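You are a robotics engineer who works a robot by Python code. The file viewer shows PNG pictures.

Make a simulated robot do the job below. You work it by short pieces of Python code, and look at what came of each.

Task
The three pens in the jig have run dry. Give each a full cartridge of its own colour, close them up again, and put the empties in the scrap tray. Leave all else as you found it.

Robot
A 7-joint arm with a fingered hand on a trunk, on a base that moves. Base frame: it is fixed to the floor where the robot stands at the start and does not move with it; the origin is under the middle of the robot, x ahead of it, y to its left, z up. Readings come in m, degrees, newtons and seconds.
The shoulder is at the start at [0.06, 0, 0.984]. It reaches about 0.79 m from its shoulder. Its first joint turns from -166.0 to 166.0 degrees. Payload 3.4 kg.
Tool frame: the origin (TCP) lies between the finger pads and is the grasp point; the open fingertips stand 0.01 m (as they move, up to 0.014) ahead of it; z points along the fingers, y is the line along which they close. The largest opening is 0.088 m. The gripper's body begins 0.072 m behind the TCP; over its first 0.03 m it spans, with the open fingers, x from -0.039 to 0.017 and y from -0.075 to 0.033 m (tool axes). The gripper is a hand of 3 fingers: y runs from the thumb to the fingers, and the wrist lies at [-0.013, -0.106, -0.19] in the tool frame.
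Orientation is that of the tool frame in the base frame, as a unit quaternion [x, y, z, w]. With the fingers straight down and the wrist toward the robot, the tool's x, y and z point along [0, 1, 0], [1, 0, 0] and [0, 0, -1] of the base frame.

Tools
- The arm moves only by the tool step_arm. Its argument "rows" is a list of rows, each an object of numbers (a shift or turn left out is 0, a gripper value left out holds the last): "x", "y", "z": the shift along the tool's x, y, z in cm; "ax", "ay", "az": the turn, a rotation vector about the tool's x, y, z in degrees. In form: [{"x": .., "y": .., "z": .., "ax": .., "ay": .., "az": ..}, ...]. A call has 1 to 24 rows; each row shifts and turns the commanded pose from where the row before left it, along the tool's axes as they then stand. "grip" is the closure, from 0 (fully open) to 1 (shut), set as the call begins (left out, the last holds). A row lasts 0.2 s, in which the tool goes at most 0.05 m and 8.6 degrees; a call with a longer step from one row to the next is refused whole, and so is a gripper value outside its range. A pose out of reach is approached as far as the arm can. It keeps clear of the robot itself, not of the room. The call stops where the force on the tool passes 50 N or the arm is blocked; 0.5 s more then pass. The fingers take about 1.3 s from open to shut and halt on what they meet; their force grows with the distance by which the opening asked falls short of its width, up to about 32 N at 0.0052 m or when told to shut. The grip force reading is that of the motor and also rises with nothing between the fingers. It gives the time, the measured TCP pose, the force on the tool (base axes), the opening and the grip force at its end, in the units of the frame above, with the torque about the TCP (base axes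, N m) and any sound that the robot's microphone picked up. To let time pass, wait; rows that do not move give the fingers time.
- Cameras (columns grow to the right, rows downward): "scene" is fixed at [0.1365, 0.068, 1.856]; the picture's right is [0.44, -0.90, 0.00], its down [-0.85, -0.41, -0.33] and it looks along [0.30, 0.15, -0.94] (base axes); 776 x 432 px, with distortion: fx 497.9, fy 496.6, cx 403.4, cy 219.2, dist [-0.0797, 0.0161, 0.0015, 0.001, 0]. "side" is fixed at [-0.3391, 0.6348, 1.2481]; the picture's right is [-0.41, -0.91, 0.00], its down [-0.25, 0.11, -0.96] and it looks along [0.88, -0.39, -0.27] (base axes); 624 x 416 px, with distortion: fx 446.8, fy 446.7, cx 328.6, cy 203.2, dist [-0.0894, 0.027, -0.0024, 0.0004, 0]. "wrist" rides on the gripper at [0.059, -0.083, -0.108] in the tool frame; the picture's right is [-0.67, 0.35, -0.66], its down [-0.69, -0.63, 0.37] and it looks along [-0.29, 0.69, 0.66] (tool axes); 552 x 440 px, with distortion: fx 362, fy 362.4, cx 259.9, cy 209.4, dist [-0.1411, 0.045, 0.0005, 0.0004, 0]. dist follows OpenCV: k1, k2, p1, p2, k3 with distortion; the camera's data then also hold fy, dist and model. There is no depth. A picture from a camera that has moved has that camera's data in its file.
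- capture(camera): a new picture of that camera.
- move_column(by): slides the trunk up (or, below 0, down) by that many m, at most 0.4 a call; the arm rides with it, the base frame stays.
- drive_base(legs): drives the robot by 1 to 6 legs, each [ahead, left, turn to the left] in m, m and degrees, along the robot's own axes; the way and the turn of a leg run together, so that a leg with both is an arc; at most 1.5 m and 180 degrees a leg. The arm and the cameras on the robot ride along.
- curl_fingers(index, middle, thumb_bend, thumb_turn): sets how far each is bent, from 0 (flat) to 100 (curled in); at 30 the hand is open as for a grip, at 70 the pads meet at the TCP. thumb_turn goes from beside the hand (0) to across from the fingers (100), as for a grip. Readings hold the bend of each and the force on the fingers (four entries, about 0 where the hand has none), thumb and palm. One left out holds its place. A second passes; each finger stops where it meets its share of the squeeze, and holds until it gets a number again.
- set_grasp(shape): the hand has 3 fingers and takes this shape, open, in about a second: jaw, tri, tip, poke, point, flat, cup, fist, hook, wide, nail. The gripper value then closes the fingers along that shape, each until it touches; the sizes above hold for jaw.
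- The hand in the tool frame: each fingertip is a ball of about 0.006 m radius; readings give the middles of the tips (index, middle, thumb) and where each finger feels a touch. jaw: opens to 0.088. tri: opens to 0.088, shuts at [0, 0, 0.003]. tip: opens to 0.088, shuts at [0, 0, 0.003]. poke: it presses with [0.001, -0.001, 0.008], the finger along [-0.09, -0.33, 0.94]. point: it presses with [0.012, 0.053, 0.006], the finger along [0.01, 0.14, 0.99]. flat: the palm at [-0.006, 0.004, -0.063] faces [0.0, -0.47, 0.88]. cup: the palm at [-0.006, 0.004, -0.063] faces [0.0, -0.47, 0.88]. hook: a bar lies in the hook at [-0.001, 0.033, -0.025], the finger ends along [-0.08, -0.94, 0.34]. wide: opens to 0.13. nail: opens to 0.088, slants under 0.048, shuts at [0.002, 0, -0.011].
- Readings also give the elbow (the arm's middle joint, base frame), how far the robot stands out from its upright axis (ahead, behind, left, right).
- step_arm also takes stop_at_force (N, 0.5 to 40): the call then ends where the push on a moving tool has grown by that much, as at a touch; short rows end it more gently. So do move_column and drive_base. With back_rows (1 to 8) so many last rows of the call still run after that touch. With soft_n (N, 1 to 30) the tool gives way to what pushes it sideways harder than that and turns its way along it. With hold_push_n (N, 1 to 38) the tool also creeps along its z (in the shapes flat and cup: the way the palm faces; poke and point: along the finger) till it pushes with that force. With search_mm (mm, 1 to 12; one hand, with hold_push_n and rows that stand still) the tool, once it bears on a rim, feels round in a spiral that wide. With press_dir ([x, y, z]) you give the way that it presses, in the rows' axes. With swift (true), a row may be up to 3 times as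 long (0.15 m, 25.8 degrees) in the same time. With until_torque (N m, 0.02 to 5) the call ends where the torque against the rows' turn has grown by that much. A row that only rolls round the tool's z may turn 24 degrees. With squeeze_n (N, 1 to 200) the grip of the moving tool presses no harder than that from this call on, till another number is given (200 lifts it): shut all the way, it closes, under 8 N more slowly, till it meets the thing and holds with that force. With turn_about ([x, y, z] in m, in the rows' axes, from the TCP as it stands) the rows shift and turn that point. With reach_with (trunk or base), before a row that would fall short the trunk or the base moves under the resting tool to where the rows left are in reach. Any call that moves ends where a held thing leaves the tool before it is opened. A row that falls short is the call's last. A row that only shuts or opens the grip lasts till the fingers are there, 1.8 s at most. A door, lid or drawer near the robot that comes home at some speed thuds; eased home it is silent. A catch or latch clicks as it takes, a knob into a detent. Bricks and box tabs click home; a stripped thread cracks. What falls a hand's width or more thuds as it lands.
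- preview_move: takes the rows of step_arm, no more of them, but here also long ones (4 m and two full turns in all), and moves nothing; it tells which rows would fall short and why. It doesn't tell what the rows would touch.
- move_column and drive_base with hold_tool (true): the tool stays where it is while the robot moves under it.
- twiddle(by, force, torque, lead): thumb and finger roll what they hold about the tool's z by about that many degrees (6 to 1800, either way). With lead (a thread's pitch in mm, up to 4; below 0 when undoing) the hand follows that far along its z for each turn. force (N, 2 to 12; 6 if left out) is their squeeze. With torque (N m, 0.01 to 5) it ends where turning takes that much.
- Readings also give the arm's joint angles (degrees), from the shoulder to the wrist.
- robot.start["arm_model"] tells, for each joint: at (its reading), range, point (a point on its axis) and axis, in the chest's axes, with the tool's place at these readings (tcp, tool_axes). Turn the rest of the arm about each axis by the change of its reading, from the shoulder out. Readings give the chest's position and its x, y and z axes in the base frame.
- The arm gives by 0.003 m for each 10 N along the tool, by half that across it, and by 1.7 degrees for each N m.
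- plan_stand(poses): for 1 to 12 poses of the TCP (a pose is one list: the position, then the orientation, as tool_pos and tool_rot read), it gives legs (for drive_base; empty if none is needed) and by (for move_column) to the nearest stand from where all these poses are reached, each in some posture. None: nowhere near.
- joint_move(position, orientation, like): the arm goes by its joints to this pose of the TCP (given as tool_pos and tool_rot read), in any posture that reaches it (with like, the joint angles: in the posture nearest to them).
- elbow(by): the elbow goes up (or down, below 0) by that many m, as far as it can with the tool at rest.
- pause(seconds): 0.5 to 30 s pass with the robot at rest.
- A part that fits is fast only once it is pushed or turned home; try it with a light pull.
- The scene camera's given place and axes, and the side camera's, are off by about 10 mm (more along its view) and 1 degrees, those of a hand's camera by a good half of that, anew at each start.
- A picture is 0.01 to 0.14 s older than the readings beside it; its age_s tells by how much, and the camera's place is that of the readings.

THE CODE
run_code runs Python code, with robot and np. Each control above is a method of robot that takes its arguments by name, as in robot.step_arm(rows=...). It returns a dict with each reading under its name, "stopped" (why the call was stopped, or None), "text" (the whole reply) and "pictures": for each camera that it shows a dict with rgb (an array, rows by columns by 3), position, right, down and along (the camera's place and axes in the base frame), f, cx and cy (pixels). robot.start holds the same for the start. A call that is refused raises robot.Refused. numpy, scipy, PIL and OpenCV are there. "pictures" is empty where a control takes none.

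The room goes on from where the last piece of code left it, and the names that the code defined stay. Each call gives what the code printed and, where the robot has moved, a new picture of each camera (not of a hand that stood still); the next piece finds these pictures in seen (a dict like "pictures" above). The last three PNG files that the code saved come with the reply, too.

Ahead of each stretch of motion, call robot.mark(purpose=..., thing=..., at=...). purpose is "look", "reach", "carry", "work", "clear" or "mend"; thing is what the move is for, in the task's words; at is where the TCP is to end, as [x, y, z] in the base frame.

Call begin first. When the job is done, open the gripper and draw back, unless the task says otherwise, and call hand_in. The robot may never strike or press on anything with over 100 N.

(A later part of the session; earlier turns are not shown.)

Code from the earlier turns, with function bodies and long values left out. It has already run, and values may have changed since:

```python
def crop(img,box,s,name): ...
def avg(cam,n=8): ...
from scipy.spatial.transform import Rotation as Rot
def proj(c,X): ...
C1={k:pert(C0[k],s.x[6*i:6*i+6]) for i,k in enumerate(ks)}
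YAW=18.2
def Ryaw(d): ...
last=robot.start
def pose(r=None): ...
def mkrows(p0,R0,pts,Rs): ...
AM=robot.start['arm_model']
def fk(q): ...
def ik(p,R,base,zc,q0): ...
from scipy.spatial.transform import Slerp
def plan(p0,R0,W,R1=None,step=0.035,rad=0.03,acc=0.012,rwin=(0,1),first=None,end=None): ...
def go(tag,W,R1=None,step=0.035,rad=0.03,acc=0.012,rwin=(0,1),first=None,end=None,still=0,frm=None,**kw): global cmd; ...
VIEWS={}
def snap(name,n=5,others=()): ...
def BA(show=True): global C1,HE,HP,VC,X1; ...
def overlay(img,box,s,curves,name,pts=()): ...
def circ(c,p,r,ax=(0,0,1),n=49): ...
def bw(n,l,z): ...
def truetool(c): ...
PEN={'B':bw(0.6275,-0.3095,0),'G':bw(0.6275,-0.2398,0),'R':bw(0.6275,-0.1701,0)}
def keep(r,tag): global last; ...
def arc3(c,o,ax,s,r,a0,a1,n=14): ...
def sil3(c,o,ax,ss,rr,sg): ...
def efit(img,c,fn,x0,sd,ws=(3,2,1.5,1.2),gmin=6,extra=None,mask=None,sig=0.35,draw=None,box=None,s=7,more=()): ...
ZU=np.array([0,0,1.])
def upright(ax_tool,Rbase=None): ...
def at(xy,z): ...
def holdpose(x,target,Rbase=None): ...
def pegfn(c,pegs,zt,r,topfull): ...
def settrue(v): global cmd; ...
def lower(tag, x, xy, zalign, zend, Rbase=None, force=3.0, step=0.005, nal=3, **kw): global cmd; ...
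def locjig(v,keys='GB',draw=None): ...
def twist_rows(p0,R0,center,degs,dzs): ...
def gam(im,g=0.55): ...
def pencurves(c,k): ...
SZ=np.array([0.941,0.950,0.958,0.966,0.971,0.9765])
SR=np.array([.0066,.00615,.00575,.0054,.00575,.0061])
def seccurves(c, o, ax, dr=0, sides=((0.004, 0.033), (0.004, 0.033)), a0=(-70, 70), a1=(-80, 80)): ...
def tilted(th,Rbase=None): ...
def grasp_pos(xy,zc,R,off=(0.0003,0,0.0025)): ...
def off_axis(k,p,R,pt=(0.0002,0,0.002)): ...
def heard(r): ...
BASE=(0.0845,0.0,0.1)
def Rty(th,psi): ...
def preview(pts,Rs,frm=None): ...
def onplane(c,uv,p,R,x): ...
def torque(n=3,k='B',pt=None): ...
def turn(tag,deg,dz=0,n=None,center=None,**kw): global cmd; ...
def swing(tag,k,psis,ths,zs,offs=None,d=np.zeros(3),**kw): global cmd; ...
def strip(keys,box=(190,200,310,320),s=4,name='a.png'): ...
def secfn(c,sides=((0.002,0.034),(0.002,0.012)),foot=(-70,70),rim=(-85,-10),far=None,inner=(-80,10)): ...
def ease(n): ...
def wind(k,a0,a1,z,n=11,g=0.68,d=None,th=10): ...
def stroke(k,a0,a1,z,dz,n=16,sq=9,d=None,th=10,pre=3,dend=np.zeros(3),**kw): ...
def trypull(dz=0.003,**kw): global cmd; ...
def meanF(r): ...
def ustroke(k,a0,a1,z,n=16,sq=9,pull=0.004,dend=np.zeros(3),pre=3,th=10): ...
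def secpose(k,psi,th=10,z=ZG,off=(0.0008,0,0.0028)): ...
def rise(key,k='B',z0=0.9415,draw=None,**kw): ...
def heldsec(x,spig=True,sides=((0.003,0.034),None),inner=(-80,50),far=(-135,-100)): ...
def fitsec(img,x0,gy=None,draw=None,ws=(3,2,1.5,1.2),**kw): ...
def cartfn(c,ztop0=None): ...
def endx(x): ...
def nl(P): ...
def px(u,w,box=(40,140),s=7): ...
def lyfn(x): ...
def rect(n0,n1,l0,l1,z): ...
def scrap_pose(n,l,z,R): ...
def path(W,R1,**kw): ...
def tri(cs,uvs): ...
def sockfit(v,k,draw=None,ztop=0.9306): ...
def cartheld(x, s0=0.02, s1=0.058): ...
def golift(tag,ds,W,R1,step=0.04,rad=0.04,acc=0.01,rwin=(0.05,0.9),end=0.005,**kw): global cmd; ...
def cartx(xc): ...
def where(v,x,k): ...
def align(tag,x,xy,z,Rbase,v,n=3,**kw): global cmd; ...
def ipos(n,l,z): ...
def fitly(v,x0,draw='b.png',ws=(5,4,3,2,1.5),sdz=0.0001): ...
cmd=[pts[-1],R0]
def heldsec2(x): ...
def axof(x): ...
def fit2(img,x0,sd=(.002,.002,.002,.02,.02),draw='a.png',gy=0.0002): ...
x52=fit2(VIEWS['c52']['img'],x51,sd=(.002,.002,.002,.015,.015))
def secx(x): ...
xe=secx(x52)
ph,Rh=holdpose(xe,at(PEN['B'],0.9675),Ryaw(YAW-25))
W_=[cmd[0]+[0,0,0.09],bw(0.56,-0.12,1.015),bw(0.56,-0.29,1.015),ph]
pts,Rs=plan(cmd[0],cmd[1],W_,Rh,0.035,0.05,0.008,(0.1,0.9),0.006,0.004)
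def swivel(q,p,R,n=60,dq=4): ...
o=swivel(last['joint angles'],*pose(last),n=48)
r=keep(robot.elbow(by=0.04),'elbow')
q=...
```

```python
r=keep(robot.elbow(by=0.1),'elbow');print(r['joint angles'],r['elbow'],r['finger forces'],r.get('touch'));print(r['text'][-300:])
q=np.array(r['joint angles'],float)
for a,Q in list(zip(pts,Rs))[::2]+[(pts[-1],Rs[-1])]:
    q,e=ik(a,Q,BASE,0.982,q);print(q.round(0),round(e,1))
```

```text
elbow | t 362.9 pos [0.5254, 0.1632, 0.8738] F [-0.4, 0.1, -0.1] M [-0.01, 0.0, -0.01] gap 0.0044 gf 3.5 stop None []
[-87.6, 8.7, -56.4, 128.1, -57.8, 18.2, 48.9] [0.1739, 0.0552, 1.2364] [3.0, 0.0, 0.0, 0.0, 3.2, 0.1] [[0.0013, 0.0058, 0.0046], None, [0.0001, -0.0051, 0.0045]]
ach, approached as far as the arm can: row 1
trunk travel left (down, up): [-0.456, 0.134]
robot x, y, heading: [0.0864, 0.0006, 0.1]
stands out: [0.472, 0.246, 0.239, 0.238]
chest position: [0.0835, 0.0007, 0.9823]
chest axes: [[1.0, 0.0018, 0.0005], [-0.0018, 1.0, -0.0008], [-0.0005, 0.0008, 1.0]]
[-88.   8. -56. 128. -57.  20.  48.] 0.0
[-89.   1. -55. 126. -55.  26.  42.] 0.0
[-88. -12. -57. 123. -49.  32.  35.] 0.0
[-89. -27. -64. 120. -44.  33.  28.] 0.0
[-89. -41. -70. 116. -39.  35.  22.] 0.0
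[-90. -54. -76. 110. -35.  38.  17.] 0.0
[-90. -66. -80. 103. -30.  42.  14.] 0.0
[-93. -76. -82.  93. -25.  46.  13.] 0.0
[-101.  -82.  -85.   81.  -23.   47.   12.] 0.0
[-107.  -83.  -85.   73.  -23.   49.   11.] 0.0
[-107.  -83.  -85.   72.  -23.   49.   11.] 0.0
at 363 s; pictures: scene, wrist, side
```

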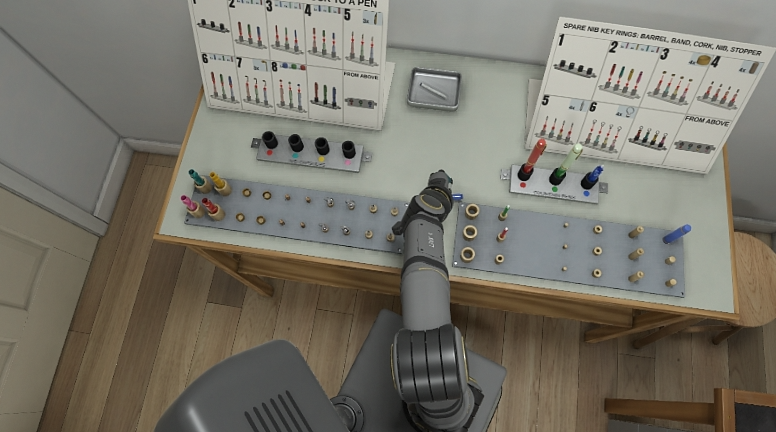

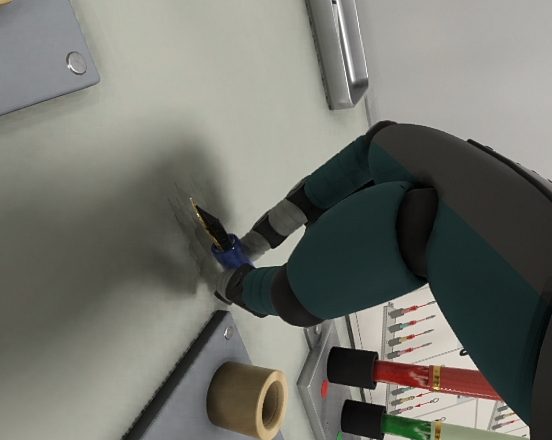

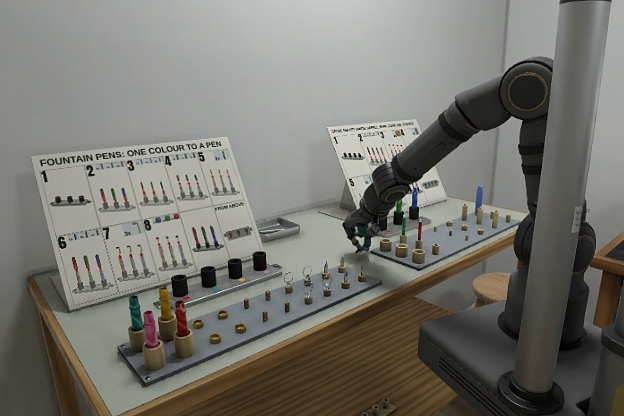

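```python
qa=np.array(r['joint angles'],float)
o_=np.array([BASE[0],0,0.982])
for (n_,l_,z_),frac,qs in [((0.555,-0.02,0.98),0.15,[-15,5,15,122,-50,25,45]),((0.56,-0.06,1.0),0.3,[0,5,15,120,-20,25,20]),((0.56,-0.10,1.03),0.4,[10,5,10,118,10,25,-10])]:
    Q=Slerp([0,1],Rot.from_matrix([cmd[1],Rh]))(frac).as_matrix();P=bw(n_,l_,z_)
    qb,e=ik(P,Q,BASE,0.982,np.array(qs,float));print(qb.round(0),round(e,2))
    for u in (0,0.05,0.1,0.2,0.35,0.5,0.65,0.8,1):
        a,B,J=fk(qa+(qb-qa)*u);a=a+o_;cam=a+B@np.array([0.063,-0.09,-0.115])
        print('  ',u,np.r_[nl(a),a[2]].round(3),'cam',np.r_[nl(cam),cam[2]].round(3),round(np.degrees(Rot.from_matrix(B.T@cmd[1]).magnitude())))
```

```text
[-22.  -8.   3. 120. -19.  28.  11.] 0.0
   0 [ 0.55  -0.012  0.873] cam [0.443 0.075 0.952] 0
   0.05 [ 0.55  -0.013  0.874] cam [0.445 0.074 0.956] 1
   0.1 [ 0.55  -0.014  0.876] cam [0.446 0.073 0.96 ] 2
   0.2 [ 0.551 -0.015  0.881] cam [0.449 0.07  0.968] 5
   0.35 [ 0.552 -0.016  0.893] cam [0.453 0.067 0.985] 8
   0.5 [ 0.554 -0.018  0.909] cam [0.455 0.063 1.004] 10
   0.65 [ 0.555 -0.019  0.928] cam [0.456 0.059 1.025] 12
   0.8 [ 0.556 -0.02   0.95 ] cam [0.455 0.055 1.047] 14
   1 [ 0.555 -0.021  0.98 ] cam [0.451 0.052 1.075] 15
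[-10.  -9.   1. 118.  17.  29. -19.] 0.0
   0 [ 0.55  -0.012  0.873] cam [0.443 0.075 0.952] 0
   0.05 [ 0.55  -0.017  0.874] cam [0.446 0.071 0.957] 2
   0.1 [ 0.549 -0.022  0.875] cam [0.449 0.066 0.961] 4
   0.2 [ 0.548 -0.029  0.879] cam [0.453 0.058 0.972] 8
   0.35 [ 0.548 -0.039  0.891] cam [0.459 0.046 0.993] 14
   0.5 [ 0.549 -0.046  0.909] cam [0.462 0.033 1.017] 18
   0.65 [ 0.551 -0.051  0.931] cam [0.463 0.02  1.043] 22
   0.8 [ 0.555 -0.056  0.959] cam [0.462 0.008 1.071] 26
   1 [ 0.56  -0.061  1.   ] cam [ 0.457 -0.005  1.108] 29
[  5.  -8.   4. 113.  36.  39. -34.] 0.0
   0 [ 0.55  -0.012  0.873] cam [0.443 0.075 0.952] 0
   0.05 [ 0.55  -0.022  0.874] cam [0.448 0.068 0.957] 3
   0.1 [ 0.549 -0.031  0.876] cam [0.452 0.06  0.963] 6
   0.2 [ 0.546 -0.046  0.881] cam [0.459 0.046 0.976] 11
   0.35 [ 0.543 -0.064  0.893] cam [0.467 0.025 1.   ] 19
   0.5 [ 0.542 -0.077  0.912] cam [0.471 0.004 1.029] 25
   0.65 [ 0.545 -0.085  0.939] cam [ 0.471 -0.017  1.062] 30
   0.8 [ 0.55  -0.092  0.974] cam [ 0.467 -0.036  1.097] 35
   1 [ 0.56  -0.101  1.03 ] cam [ 0.457 -0.058  1.143] 39
at 363 s; pictures: none, as the robot has not moved
```

```python
Q=Slerp([0,1],Rot.from_matrix([cmd[1],Rh]))(0.15).as_matrix();P=bw(0.555,-0.02,0.98)
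r=keep(robot.joint_move(position=P.tolist(),orientation=Rot.from_matrix(Q).as_quat().tolist(),like=[-15,-8,10,120,-20,28,11]),'jmove');cmd=[P,Q]
print(r['joint angles'],r['elbow'],r['finger forces'],r.get('touch'))
W_=[bw(0.56,-0.10,1.012),bw(0.56,-0.29,1.015),ph]
pts,Rs=plan(cmd[0],cmd[1],W_,Rh,0.035,0.05,0.008,(0.0,0.9),0.008,0.004);print(len(pts))
q=np.array(r['joint angles'],float)
for a,Q in list(zip(pts,Rs))[::2]+[(pts[-1],Rs[-1])]:
    q,e=ik(a,Q,BASE,0.982,q);print(q.round(0),round(e,1))
```

```text
jmove | t 365.4 pos [0.5321, 0.1543, 0.9814] F [-0.8, 0.2, 0.2] M [-0.01, -0.01, 0.02] gap 0.0044 gf 3.5 stop None []
[-20.2, -8.0, 4.2, 119.6, -17.6, 28.3, 10.1] [0.1431, 0.0025, 1.2445] [3.0, 0.1, 0.0, 0.0, 2.9, 0.0] [[0.0012, 0.0056, 0.0049], None, [0.0004, -0.0049, 0.0035]]
16
[-20.  -8.   2. 120. -14.  28.   7.] 0.0
[-23.  -9.  -9. 119.   5.  28. -10.] 0.0
[-22.  -7. -23. 116.  35.  34. -35.] 0.0
[-13.   1. -30. 111.  58.  48. -50.] 0.0
[ -2.  13. -32. 103.  73.  65. -53.] 0.0
[ 10.  26. -30.  93.  84.  78. -47.] 0.0
[ 17.  39. -26.  81.  93.  82. -38.] 0.0
[ 17.  44. -25.  73.  94.  81. -35.] 0.0
[ 17.  45. -25.  72.  94.  81. -35.] 0.0
at 365 s; pictures: scene, wrist, side
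```

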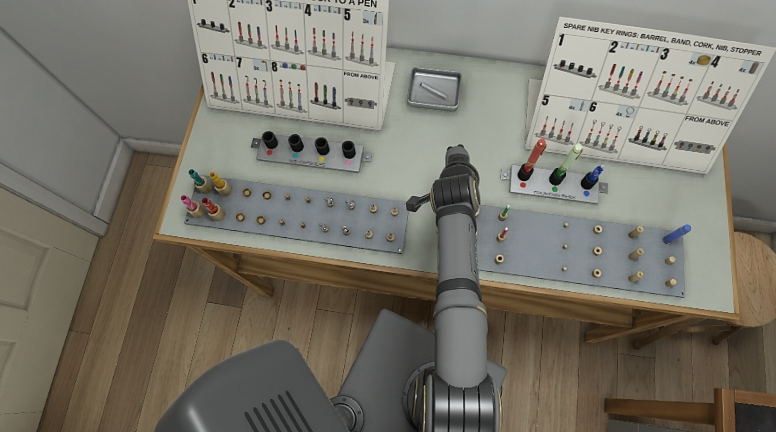

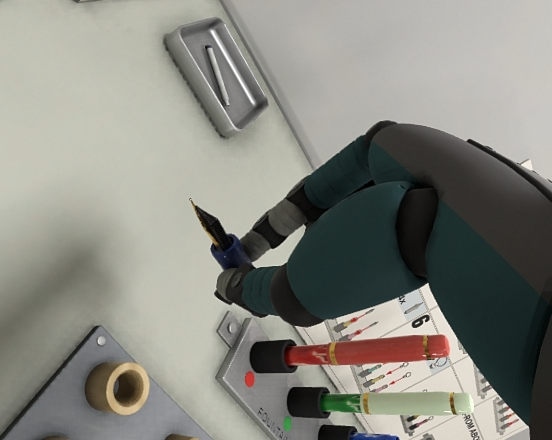

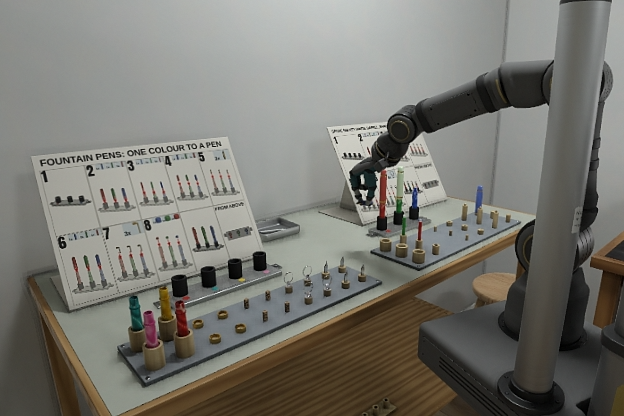

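```python
r=keep(robot.step_arm(rows=mkrows(cmd[0],cmd[1],pts,Rs)),'toPen');cmd=[pts[-1],Rs[-1]]
if r['stopped']: cmd=list(pose(r))
print(r['joint angles'],r['elbow'],r['finger forces'],r.get('touch'))
v=snap('c53',4);v['side']=avg('side',16)[0];v['scene']=avg('scene',16)[0]
p,R=locjig(v,'GB')
x53=fit2(v['img'],x52,sd=(.001,.001,.001,.02,.02))
e=where(v,secx(x53),'B')
def secworld(c,v,x):
    p,R=truetool(v['true']);a=R@axof(x);o=p+R@x[:3]-0.0355*a;ss=np.linspace(0,0.0355,10);rr=np.interp(ss,SZ-0.941,SR)
    b=at(PEN[v.get('k','B')],0)
    return [(proj(c,sil3(c,o,a,ss,rr,s_)),'red') for s_ in(1,-1)]+[(proj(c,sil3(c,o,a,[-0.0058,0],.0053,s_)),'red') for s_ in(1,-1)]+[(proj(c,sil3(c,b,ZU,[0.90,0.933],.0074,s_)),'lime') for s_ in(1,-1)]+[(proj(c,sil3(c,b,ZU,[0.942,0.953],.0035,s_)),'lime') for s_ in(1,-1)]
overlay(v['side'],(400,150,432,215),16,secworld(C1['side'],v,x53),'s.png')
overlay(v['scene'],(580,145,625,195),20,secworld(C1['scene'],v,x53),'b.png')
```

```text
toPen | t 369.1 pos [0.6918, -0.1048, 0.9982] F [0.2, -0.7, 0.1] M [-0.01, -0.03, -0.01] gap 0.0035 gf 3.1 stop None []
[15.7, 45.7, -28.0, 71.5, 96.4, 82.1, -34.6] [0.3407, -0.069, 1.1411] [2.8, 0.0, 0.1, 0.0, 2.6, 0.0] [[0.0011, 0.0052, 0.0052], None, [0.0017, -0.0046, 0.0048]]
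loc [ 1.03  0.53 -0.42 -0.02  0.02] (37, 96, 0.07) true [ 0.6901 -0.1061  0.9991] true-cmd [-0.91 -2.41  0.82] [-0.02 -0.2  -0.04]
rim [13.11  1.55  2.34] [69.64  2.77] +- [0.51 0.51] grip [1.42 0.94 6.68] s 12.5 (40, 40, 0.25)
end off axis mm [-2.02 -1.99 28.21] lean deg [2.27 0.91]
at 369 s; pictures: scene, wrist, side, a.png, s.png, b.png
```

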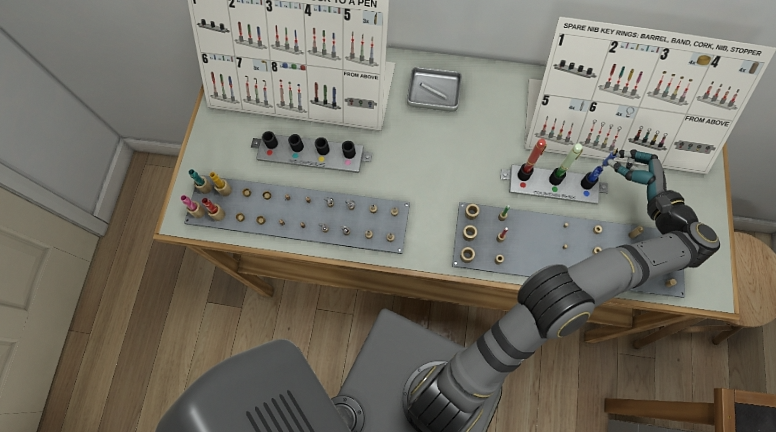

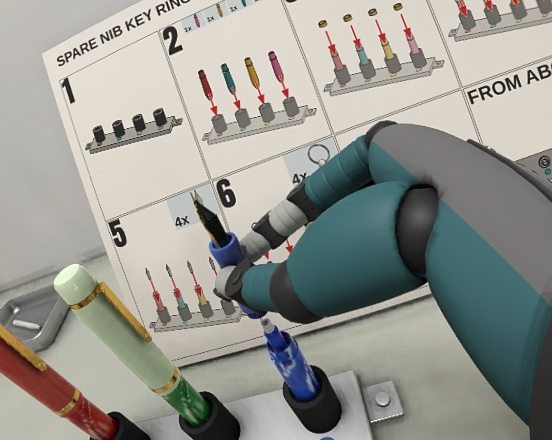

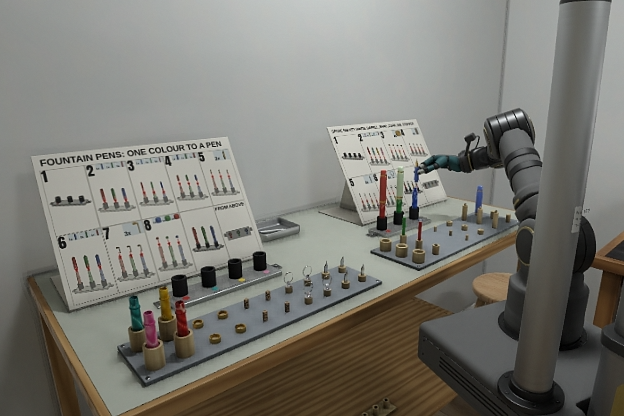

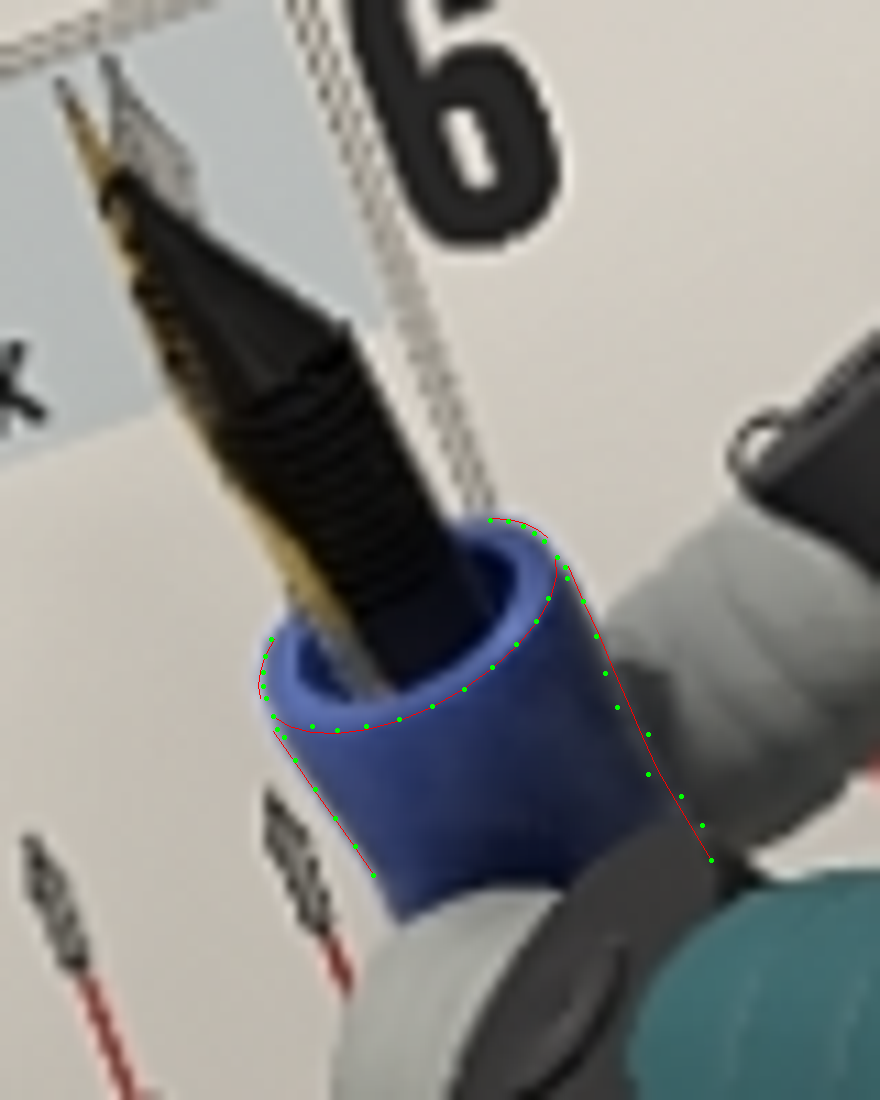

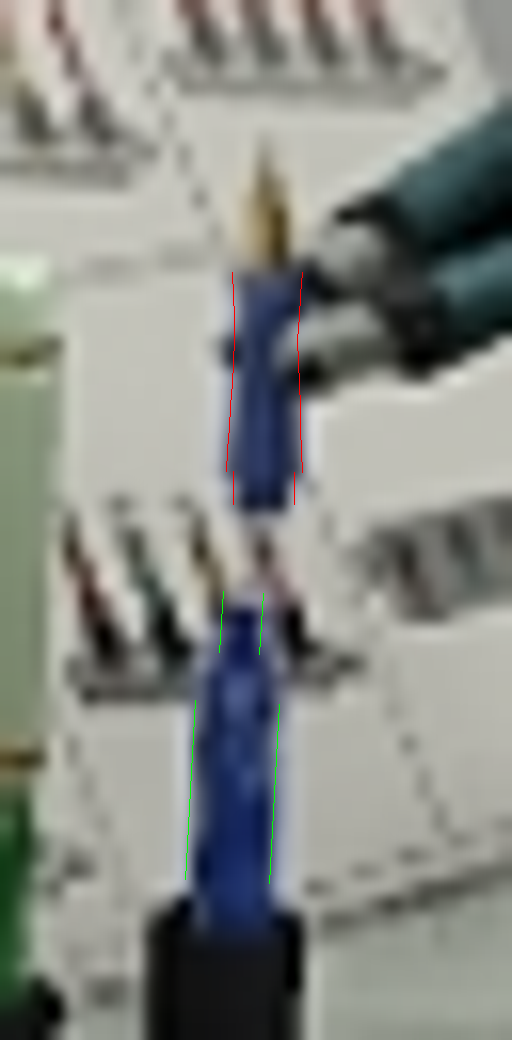

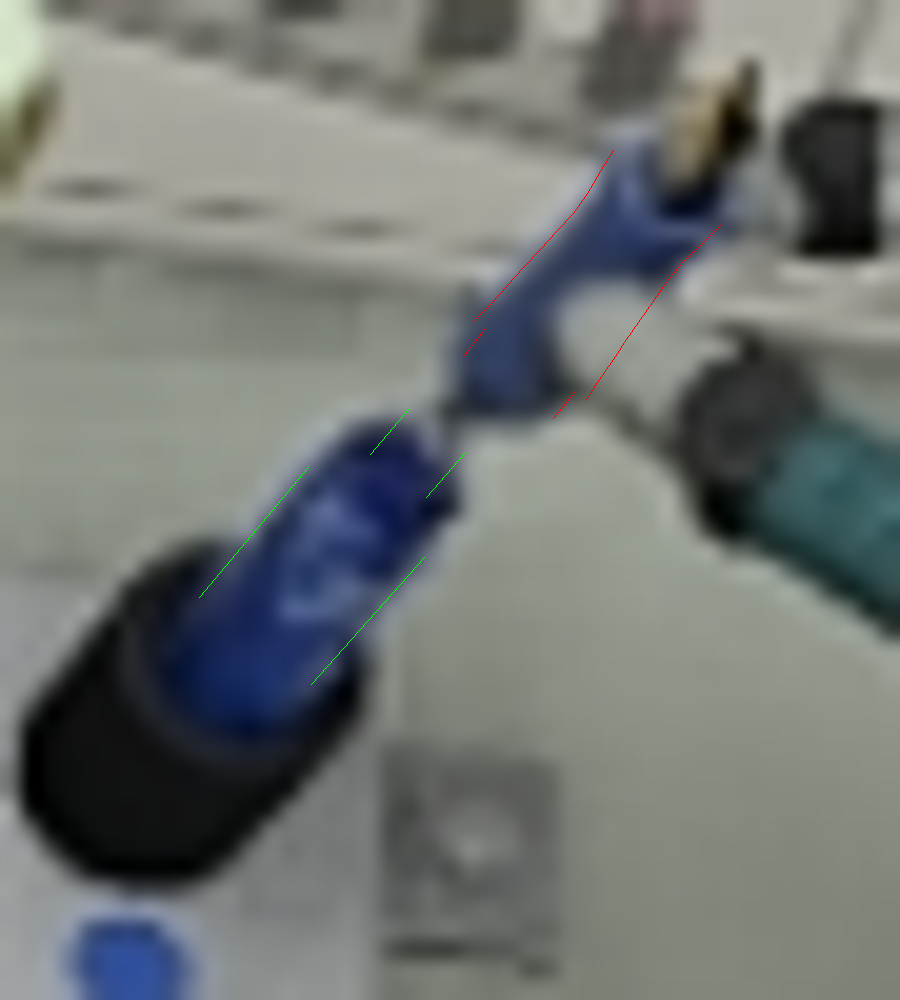

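```python
def heldsec3(x):
    a=axof(x);o=x[:3]-0.0355*a
    return heldsec2(x)+[arc3(HE,o,a,-0.0058,.0053,-50,60,12)]
c=v['true']
cv=[(proj(HE,q),'red') for q in heldsec3(x53)]+[(circ(c,at(PEN['B'],0.941),.0066),'red'),(circ(c,at(PEN['B'],0.9535),.0036),'lime'),(circ(c,at(PEN['B'],0.9595),.0022),'cyan')]
overlay(v['img'],(230,290,300,360),14,cv,'a.png')
```

```text
at 369 s; pictures: a.png
```

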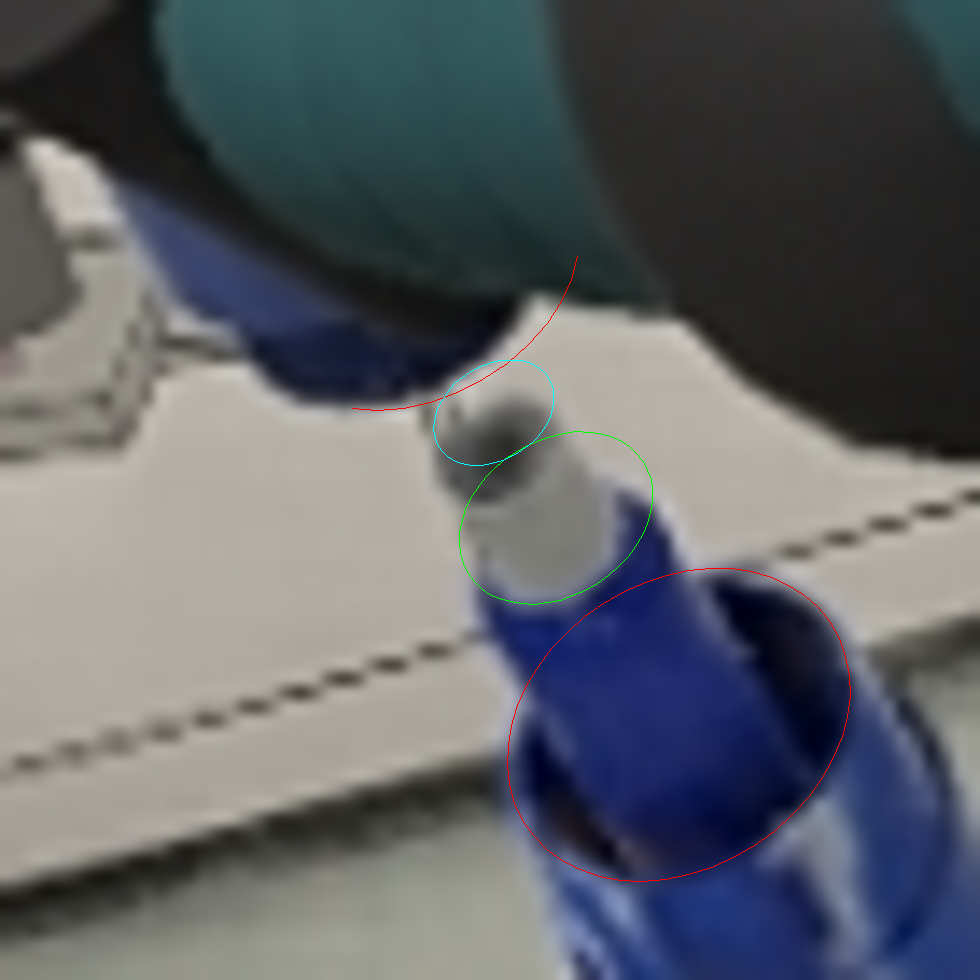

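```python
def heldsec3(x):
    a=axof(x);o=x[:3]-0.0355*a
    return heldsec2(x)+[arc3(HE,o,a,-0.0058,.0053,-80,30,14),arc3(HE,o,a,0,.0067,-85,-50,5)]
def fit3(img,x0,sd=(.001,.001,.001,.03,.03),draw='a.png',gy=0.0002,fn=None,ws=(3,2,1.5,1.2)):
    def extra(x):
        a=axof(x);g=x[:3]+a*((np.array([0.0004,0,0.0038])-x[:3])@a);return [(g[1]-gy)/0.0005]
    x,err,q=efit(img,HE,fn or heldsec3,x0,sd,ws=ws,extra=extra,draw=draw,box=(195,220,290,330),s=10)
    a=axof(x);s=(x[:3]-np.array([0.0004,0,0.0038]))@a;g=x[:3]-s*a
    print('rim',(x[:3]*1000).round(2),np.degrees(x[3:5]).round(2),'+-',np.degrees(err[3:5]).round(2),'grip',(g*1000).round(2),'s',round(s*1000,1),q);return x
x53=fit3(v['img'],x53+np.array([0,0,0,-0.02,0.01]))
e=where(v,secx(x53),'B')
# the cartridge's tip from two hand pictures
T=tri([VIEWS['c45']['true'],v['true']],[(150+652/9-.5,240+330/9-.5),(230+492/14-.5,290+447/14-.5)]);print((T-at(PEN['B'],0.941))*1000)
```

```text
rim [12.9   2.08  2.97] [68.35  3.26] +- [0.2  0.19] grip [1.74 1.4  7.4 ] s 12.0 (59, 59, 0.2)
end off axis mm [-1.65 -0.59 27.79] lean deg [ 2.59 -0.43]
[-1.0744 -0.1012 18.2272]
at 369 s; pictures: a.png
```

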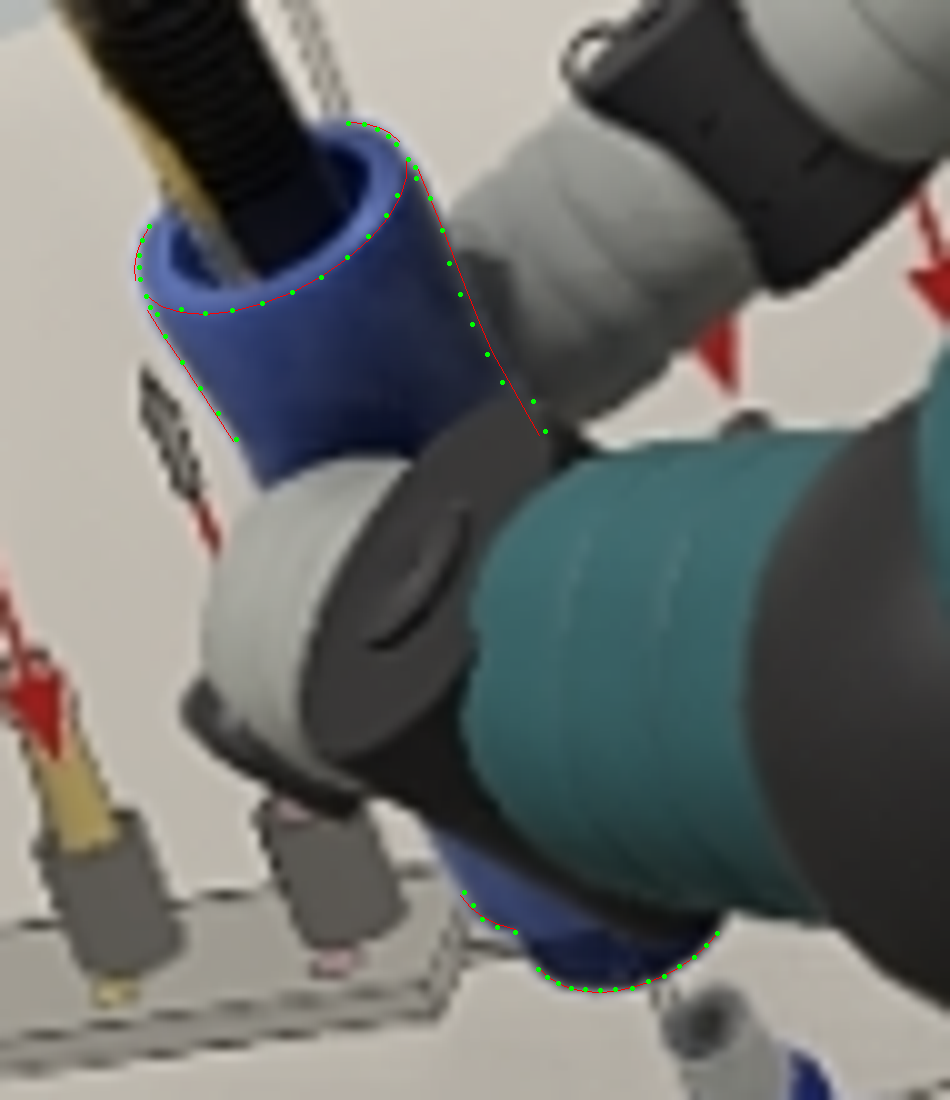

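```python
def correct(tag,v,E,lean,target,prof=((0.55,0.15),(0.95,0.45),(1,0.75),(1,1)),**kw):
    # E: end point now (world); lean: (deg x, deg y) of the top; move the end to target, upright
    global cmd
    p0,R0=truetool(v['true']);a=np.r_[np.tan(np.radians(lean)),1];a/=np.linalg.norm(a);w=np.cross(a,ZU)
    pts=[];Rs=[]
    for f,g in prof:
        Q=Rot.from_rotvec(w*f).as_matrix();e=E+np.r_[(target-E)[:2]*f,(target-E)[2]*g];pts.append(e+Q@(p0-E));Rs.append(Q@R0)
    r=keep(robot.step_arm(rows=mkrows(p0,R0,pts,Rs),**kw),tag);cmd=[pts[-1],Rs[-1]]
    if r['stopped']: cmd=list(pose(r))
    print('  ',r['finger forces'],r.get('touch'));return r
E=at(PEN['B'],0.9695)+[-0.0023,-0.00115,0]
r=correct('align',v,E,(2.4,0.3),at(PEN['B'],0.9605)+[-0.0007,0,0])
v=snap('c54',3);v['side']=avg('side',12)[0];p,R=locjig(v,'GB')
x54=fit3(v['img'],x53)
e=where(v,secx(x54),'B')
overlay(v['side'],(400,150,432,215),16,secworld(C1['side'],v,x54),'s.png')
```

```text
align | t 370.5 pos [0.6912, -0.1043, 0.9895] F [0.4, -1.2, 1.2] M [0.0, 0.0, 0.05] gap 0.0056 gf 2.9 stop None []
   [2.9, 0.0, 0.1, 0.0, 2.9, 0.0] [[0.0015, 0.006, 0.0047], None, [0.0011, -0.006, 0.0045]]
loc [ 0.64  1.27 -0.49  0.    0.02] (35, 96, 0.04) true [ 0.6902 -0.1048  0.9891] true-cmd [-0.26  0.36 -0.98] [0.06 0.2  0.07]
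rim [12.65  1.51  3.17] [68.95  1.18] +- [0.22 0.18] grip [1.74 1.27 7.36] s 11.7 (59, 59, 0.2)
end off axis mm [ 0.5   0.5  17.53] lean deg [-1.59  0.06]
at 370 s; pictures: scene, wrist, side, a.png, s.png
```

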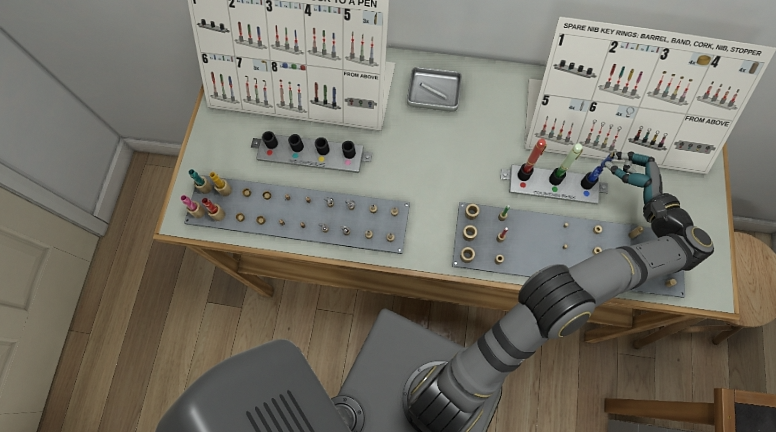

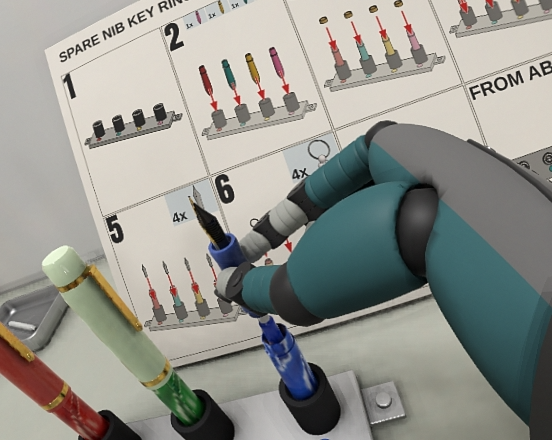

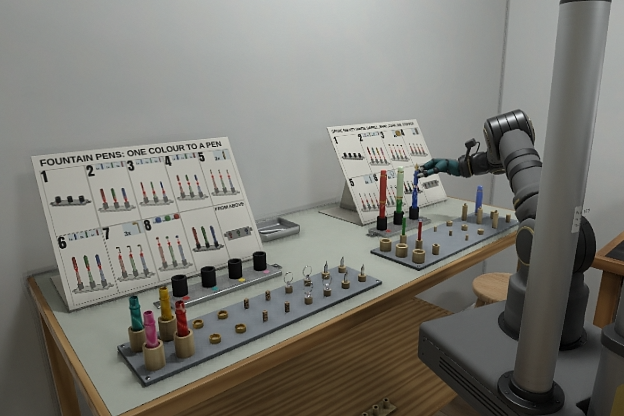

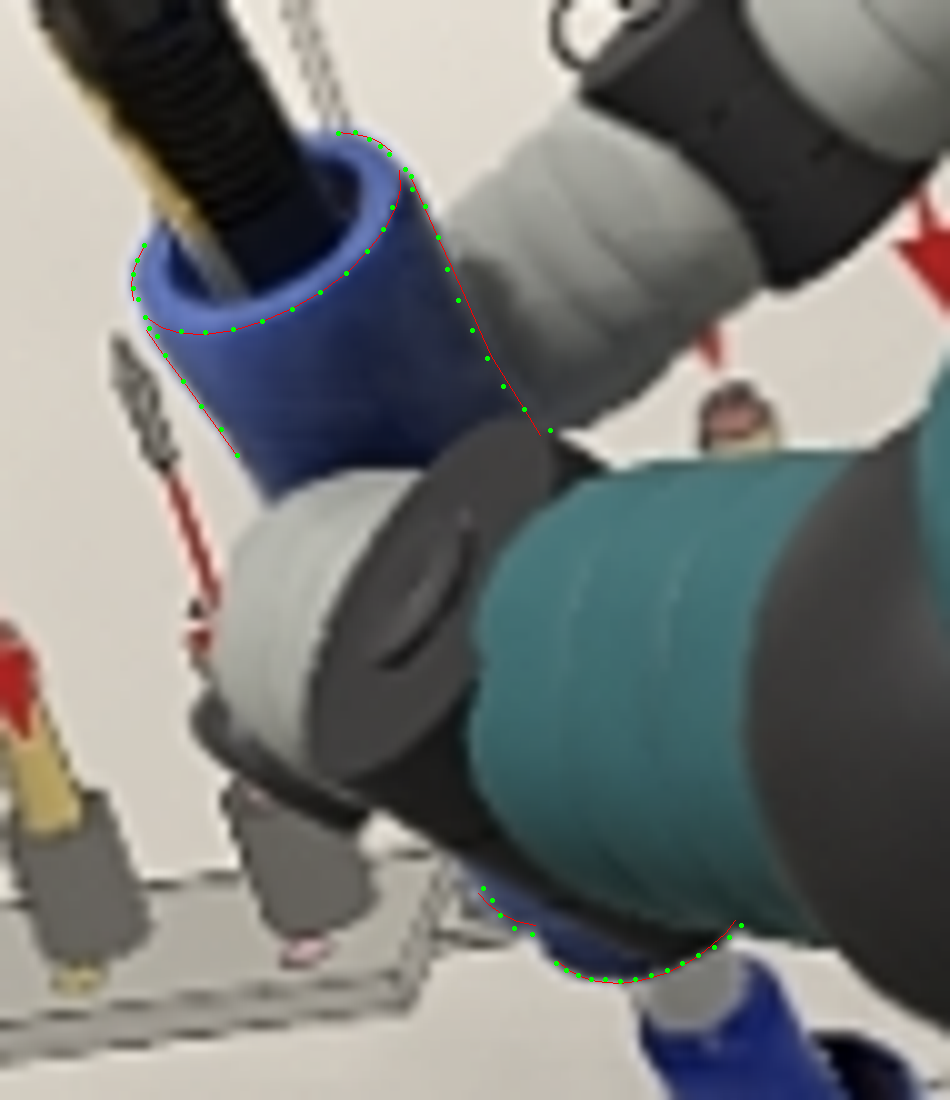

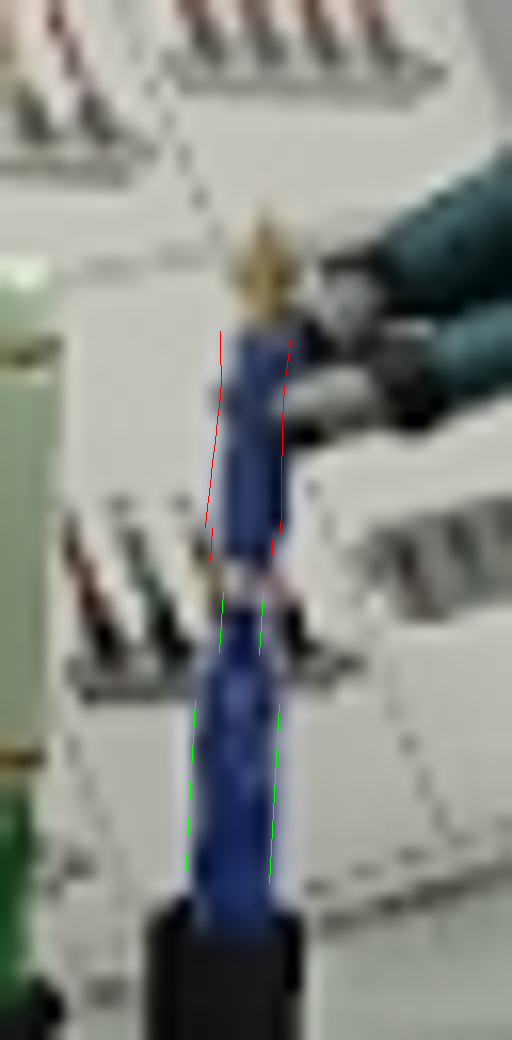

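```python
import inspect
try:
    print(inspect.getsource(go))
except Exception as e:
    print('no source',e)
import dis
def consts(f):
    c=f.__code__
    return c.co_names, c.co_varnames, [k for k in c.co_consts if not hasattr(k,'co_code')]
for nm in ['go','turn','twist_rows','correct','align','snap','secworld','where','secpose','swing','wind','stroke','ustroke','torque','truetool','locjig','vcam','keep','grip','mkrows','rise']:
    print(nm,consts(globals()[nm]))
from PIL import Image
v=VIEWS['c54']
print(v.keys())
for c in ['scene','side','wrist']:
    Image.fromarray(robot.capture(camera=c)['pictures'][c]['rgb']).save(c+'.png')
```

```text
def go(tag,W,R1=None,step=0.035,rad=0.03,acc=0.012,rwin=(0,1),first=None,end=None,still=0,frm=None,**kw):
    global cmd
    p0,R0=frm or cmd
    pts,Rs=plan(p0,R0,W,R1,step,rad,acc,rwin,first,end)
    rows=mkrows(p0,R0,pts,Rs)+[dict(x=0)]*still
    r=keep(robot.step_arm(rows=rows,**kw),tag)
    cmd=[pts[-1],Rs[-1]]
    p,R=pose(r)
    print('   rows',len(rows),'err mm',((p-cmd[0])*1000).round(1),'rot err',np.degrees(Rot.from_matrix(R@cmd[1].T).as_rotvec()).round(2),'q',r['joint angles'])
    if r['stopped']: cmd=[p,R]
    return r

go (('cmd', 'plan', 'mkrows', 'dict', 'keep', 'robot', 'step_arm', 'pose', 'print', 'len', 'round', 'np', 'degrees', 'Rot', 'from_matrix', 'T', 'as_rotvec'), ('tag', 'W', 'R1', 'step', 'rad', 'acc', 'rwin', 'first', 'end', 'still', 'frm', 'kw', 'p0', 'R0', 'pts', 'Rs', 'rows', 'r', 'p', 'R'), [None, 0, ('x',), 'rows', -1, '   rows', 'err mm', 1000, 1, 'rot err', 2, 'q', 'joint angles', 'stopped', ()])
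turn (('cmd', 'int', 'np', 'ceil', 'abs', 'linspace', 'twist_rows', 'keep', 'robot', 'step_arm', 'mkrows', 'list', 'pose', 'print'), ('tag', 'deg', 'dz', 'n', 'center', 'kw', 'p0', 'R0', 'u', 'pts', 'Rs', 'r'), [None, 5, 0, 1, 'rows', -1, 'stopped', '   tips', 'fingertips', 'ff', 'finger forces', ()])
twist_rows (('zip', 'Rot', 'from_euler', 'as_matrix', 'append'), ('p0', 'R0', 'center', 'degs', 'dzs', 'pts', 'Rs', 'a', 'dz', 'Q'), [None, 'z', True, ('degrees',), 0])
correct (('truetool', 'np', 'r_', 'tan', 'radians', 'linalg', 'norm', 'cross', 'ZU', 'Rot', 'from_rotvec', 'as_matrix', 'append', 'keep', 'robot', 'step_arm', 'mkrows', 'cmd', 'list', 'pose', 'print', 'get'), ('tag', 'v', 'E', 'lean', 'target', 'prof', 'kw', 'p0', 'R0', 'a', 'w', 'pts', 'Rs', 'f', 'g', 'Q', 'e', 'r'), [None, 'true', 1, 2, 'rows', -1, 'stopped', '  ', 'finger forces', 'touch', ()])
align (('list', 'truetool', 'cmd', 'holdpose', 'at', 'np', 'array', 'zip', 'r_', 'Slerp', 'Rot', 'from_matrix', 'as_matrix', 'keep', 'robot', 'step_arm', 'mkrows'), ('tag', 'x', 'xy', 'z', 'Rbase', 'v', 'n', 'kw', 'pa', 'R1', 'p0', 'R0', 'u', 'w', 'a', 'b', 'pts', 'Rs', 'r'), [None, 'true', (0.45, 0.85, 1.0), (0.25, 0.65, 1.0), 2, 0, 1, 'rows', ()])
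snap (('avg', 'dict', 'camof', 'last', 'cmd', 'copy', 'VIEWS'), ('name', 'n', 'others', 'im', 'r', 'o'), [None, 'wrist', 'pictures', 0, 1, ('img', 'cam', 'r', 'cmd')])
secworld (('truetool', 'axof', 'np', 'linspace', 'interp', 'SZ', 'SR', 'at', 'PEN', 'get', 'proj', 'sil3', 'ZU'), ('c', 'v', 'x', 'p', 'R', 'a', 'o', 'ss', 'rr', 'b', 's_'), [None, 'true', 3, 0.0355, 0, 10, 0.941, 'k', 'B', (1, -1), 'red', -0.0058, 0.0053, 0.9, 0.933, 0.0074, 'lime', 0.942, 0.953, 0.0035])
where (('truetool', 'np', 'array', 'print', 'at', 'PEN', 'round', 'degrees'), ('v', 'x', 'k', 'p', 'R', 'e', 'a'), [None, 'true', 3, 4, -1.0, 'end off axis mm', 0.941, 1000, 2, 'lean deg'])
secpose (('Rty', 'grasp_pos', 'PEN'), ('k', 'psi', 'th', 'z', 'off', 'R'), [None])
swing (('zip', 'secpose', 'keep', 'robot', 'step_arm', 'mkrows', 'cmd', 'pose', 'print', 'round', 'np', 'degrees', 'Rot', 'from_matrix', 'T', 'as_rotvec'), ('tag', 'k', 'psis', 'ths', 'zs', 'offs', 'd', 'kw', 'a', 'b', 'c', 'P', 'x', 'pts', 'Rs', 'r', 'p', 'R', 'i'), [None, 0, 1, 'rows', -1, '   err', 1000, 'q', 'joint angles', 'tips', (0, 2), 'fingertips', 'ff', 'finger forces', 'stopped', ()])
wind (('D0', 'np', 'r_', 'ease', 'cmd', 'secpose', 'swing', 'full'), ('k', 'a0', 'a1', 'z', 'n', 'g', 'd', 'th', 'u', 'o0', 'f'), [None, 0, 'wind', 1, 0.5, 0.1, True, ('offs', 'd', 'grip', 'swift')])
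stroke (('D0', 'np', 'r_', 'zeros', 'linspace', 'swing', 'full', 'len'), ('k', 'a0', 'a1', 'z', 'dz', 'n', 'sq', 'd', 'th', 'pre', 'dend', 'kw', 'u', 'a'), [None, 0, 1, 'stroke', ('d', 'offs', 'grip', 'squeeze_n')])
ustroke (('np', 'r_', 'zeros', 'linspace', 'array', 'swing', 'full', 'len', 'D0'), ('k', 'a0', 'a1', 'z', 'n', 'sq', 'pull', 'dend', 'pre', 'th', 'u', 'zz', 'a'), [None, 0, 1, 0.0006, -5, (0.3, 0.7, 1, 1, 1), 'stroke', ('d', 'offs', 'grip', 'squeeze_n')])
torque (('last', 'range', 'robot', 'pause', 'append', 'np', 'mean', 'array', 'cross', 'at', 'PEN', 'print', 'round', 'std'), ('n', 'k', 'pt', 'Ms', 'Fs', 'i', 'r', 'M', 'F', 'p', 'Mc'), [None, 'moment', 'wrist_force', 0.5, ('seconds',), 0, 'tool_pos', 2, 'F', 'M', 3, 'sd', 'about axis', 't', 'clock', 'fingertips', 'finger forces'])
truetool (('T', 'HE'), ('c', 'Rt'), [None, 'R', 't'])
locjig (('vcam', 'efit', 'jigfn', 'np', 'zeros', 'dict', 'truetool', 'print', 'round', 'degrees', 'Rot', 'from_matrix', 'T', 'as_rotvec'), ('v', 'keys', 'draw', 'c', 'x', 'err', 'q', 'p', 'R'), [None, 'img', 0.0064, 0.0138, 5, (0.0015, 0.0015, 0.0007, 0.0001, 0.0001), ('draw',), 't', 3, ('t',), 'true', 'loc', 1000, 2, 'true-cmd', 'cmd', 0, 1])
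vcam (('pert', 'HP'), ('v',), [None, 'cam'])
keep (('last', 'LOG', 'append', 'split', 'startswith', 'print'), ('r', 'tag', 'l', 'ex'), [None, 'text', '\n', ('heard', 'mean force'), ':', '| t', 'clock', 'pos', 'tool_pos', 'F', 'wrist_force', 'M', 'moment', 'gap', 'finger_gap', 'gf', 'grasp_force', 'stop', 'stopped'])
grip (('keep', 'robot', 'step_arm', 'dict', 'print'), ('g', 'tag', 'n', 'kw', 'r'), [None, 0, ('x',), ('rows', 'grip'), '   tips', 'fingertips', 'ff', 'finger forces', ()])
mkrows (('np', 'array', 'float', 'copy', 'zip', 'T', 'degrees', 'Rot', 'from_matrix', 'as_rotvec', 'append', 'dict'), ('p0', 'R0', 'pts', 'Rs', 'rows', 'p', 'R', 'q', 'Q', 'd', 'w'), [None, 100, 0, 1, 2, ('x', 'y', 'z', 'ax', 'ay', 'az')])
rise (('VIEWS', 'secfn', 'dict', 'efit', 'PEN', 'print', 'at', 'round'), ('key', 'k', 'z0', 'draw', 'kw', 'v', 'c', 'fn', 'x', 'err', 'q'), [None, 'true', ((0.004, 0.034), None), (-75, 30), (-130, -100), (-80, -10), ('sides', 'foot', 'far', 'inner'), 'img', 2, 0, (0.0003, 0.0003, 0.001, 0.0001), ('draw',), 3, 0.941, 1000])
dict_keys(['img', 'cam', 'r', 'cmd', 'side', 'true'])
at 370 s; pictures: scene.png, side.png, wrist.png
```

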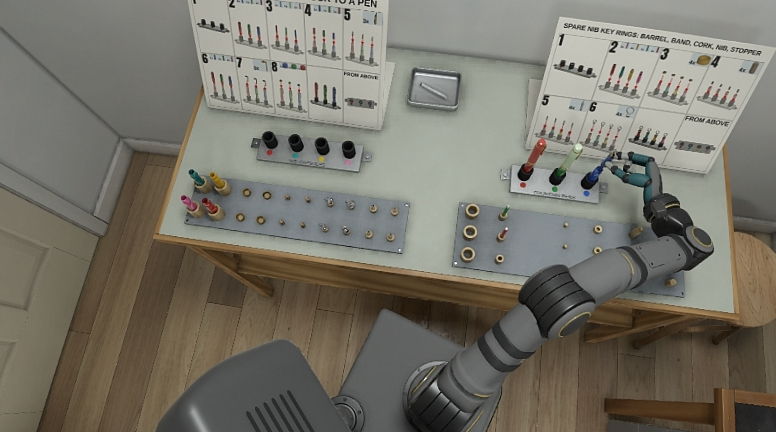

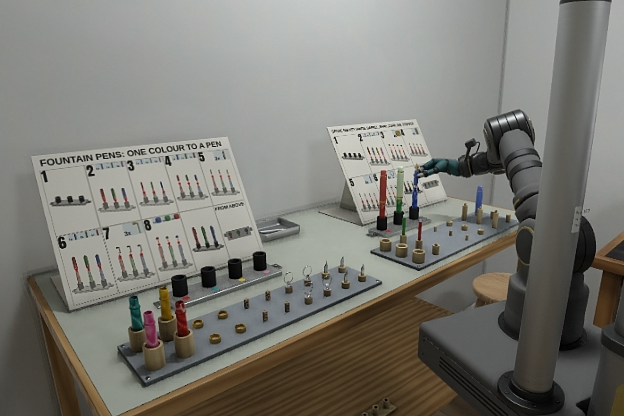

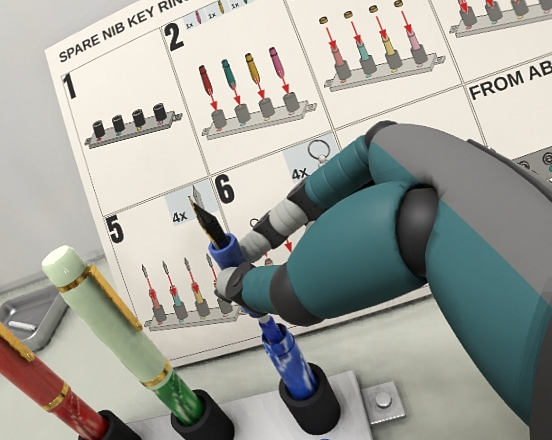

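```python
v=VIEWS['c54']
crop(v['img'],(200,220,340,400),6,'a.png')
crop(v['side'],(385,145,445,225),12,'b.png')
where(v,secx(x54),'B')
```

```text
end off axis mm [ 0.5   0.5  17.53] lean deg [-1.59  0.06]
at 370 s; pictures: a.png, b.png
```

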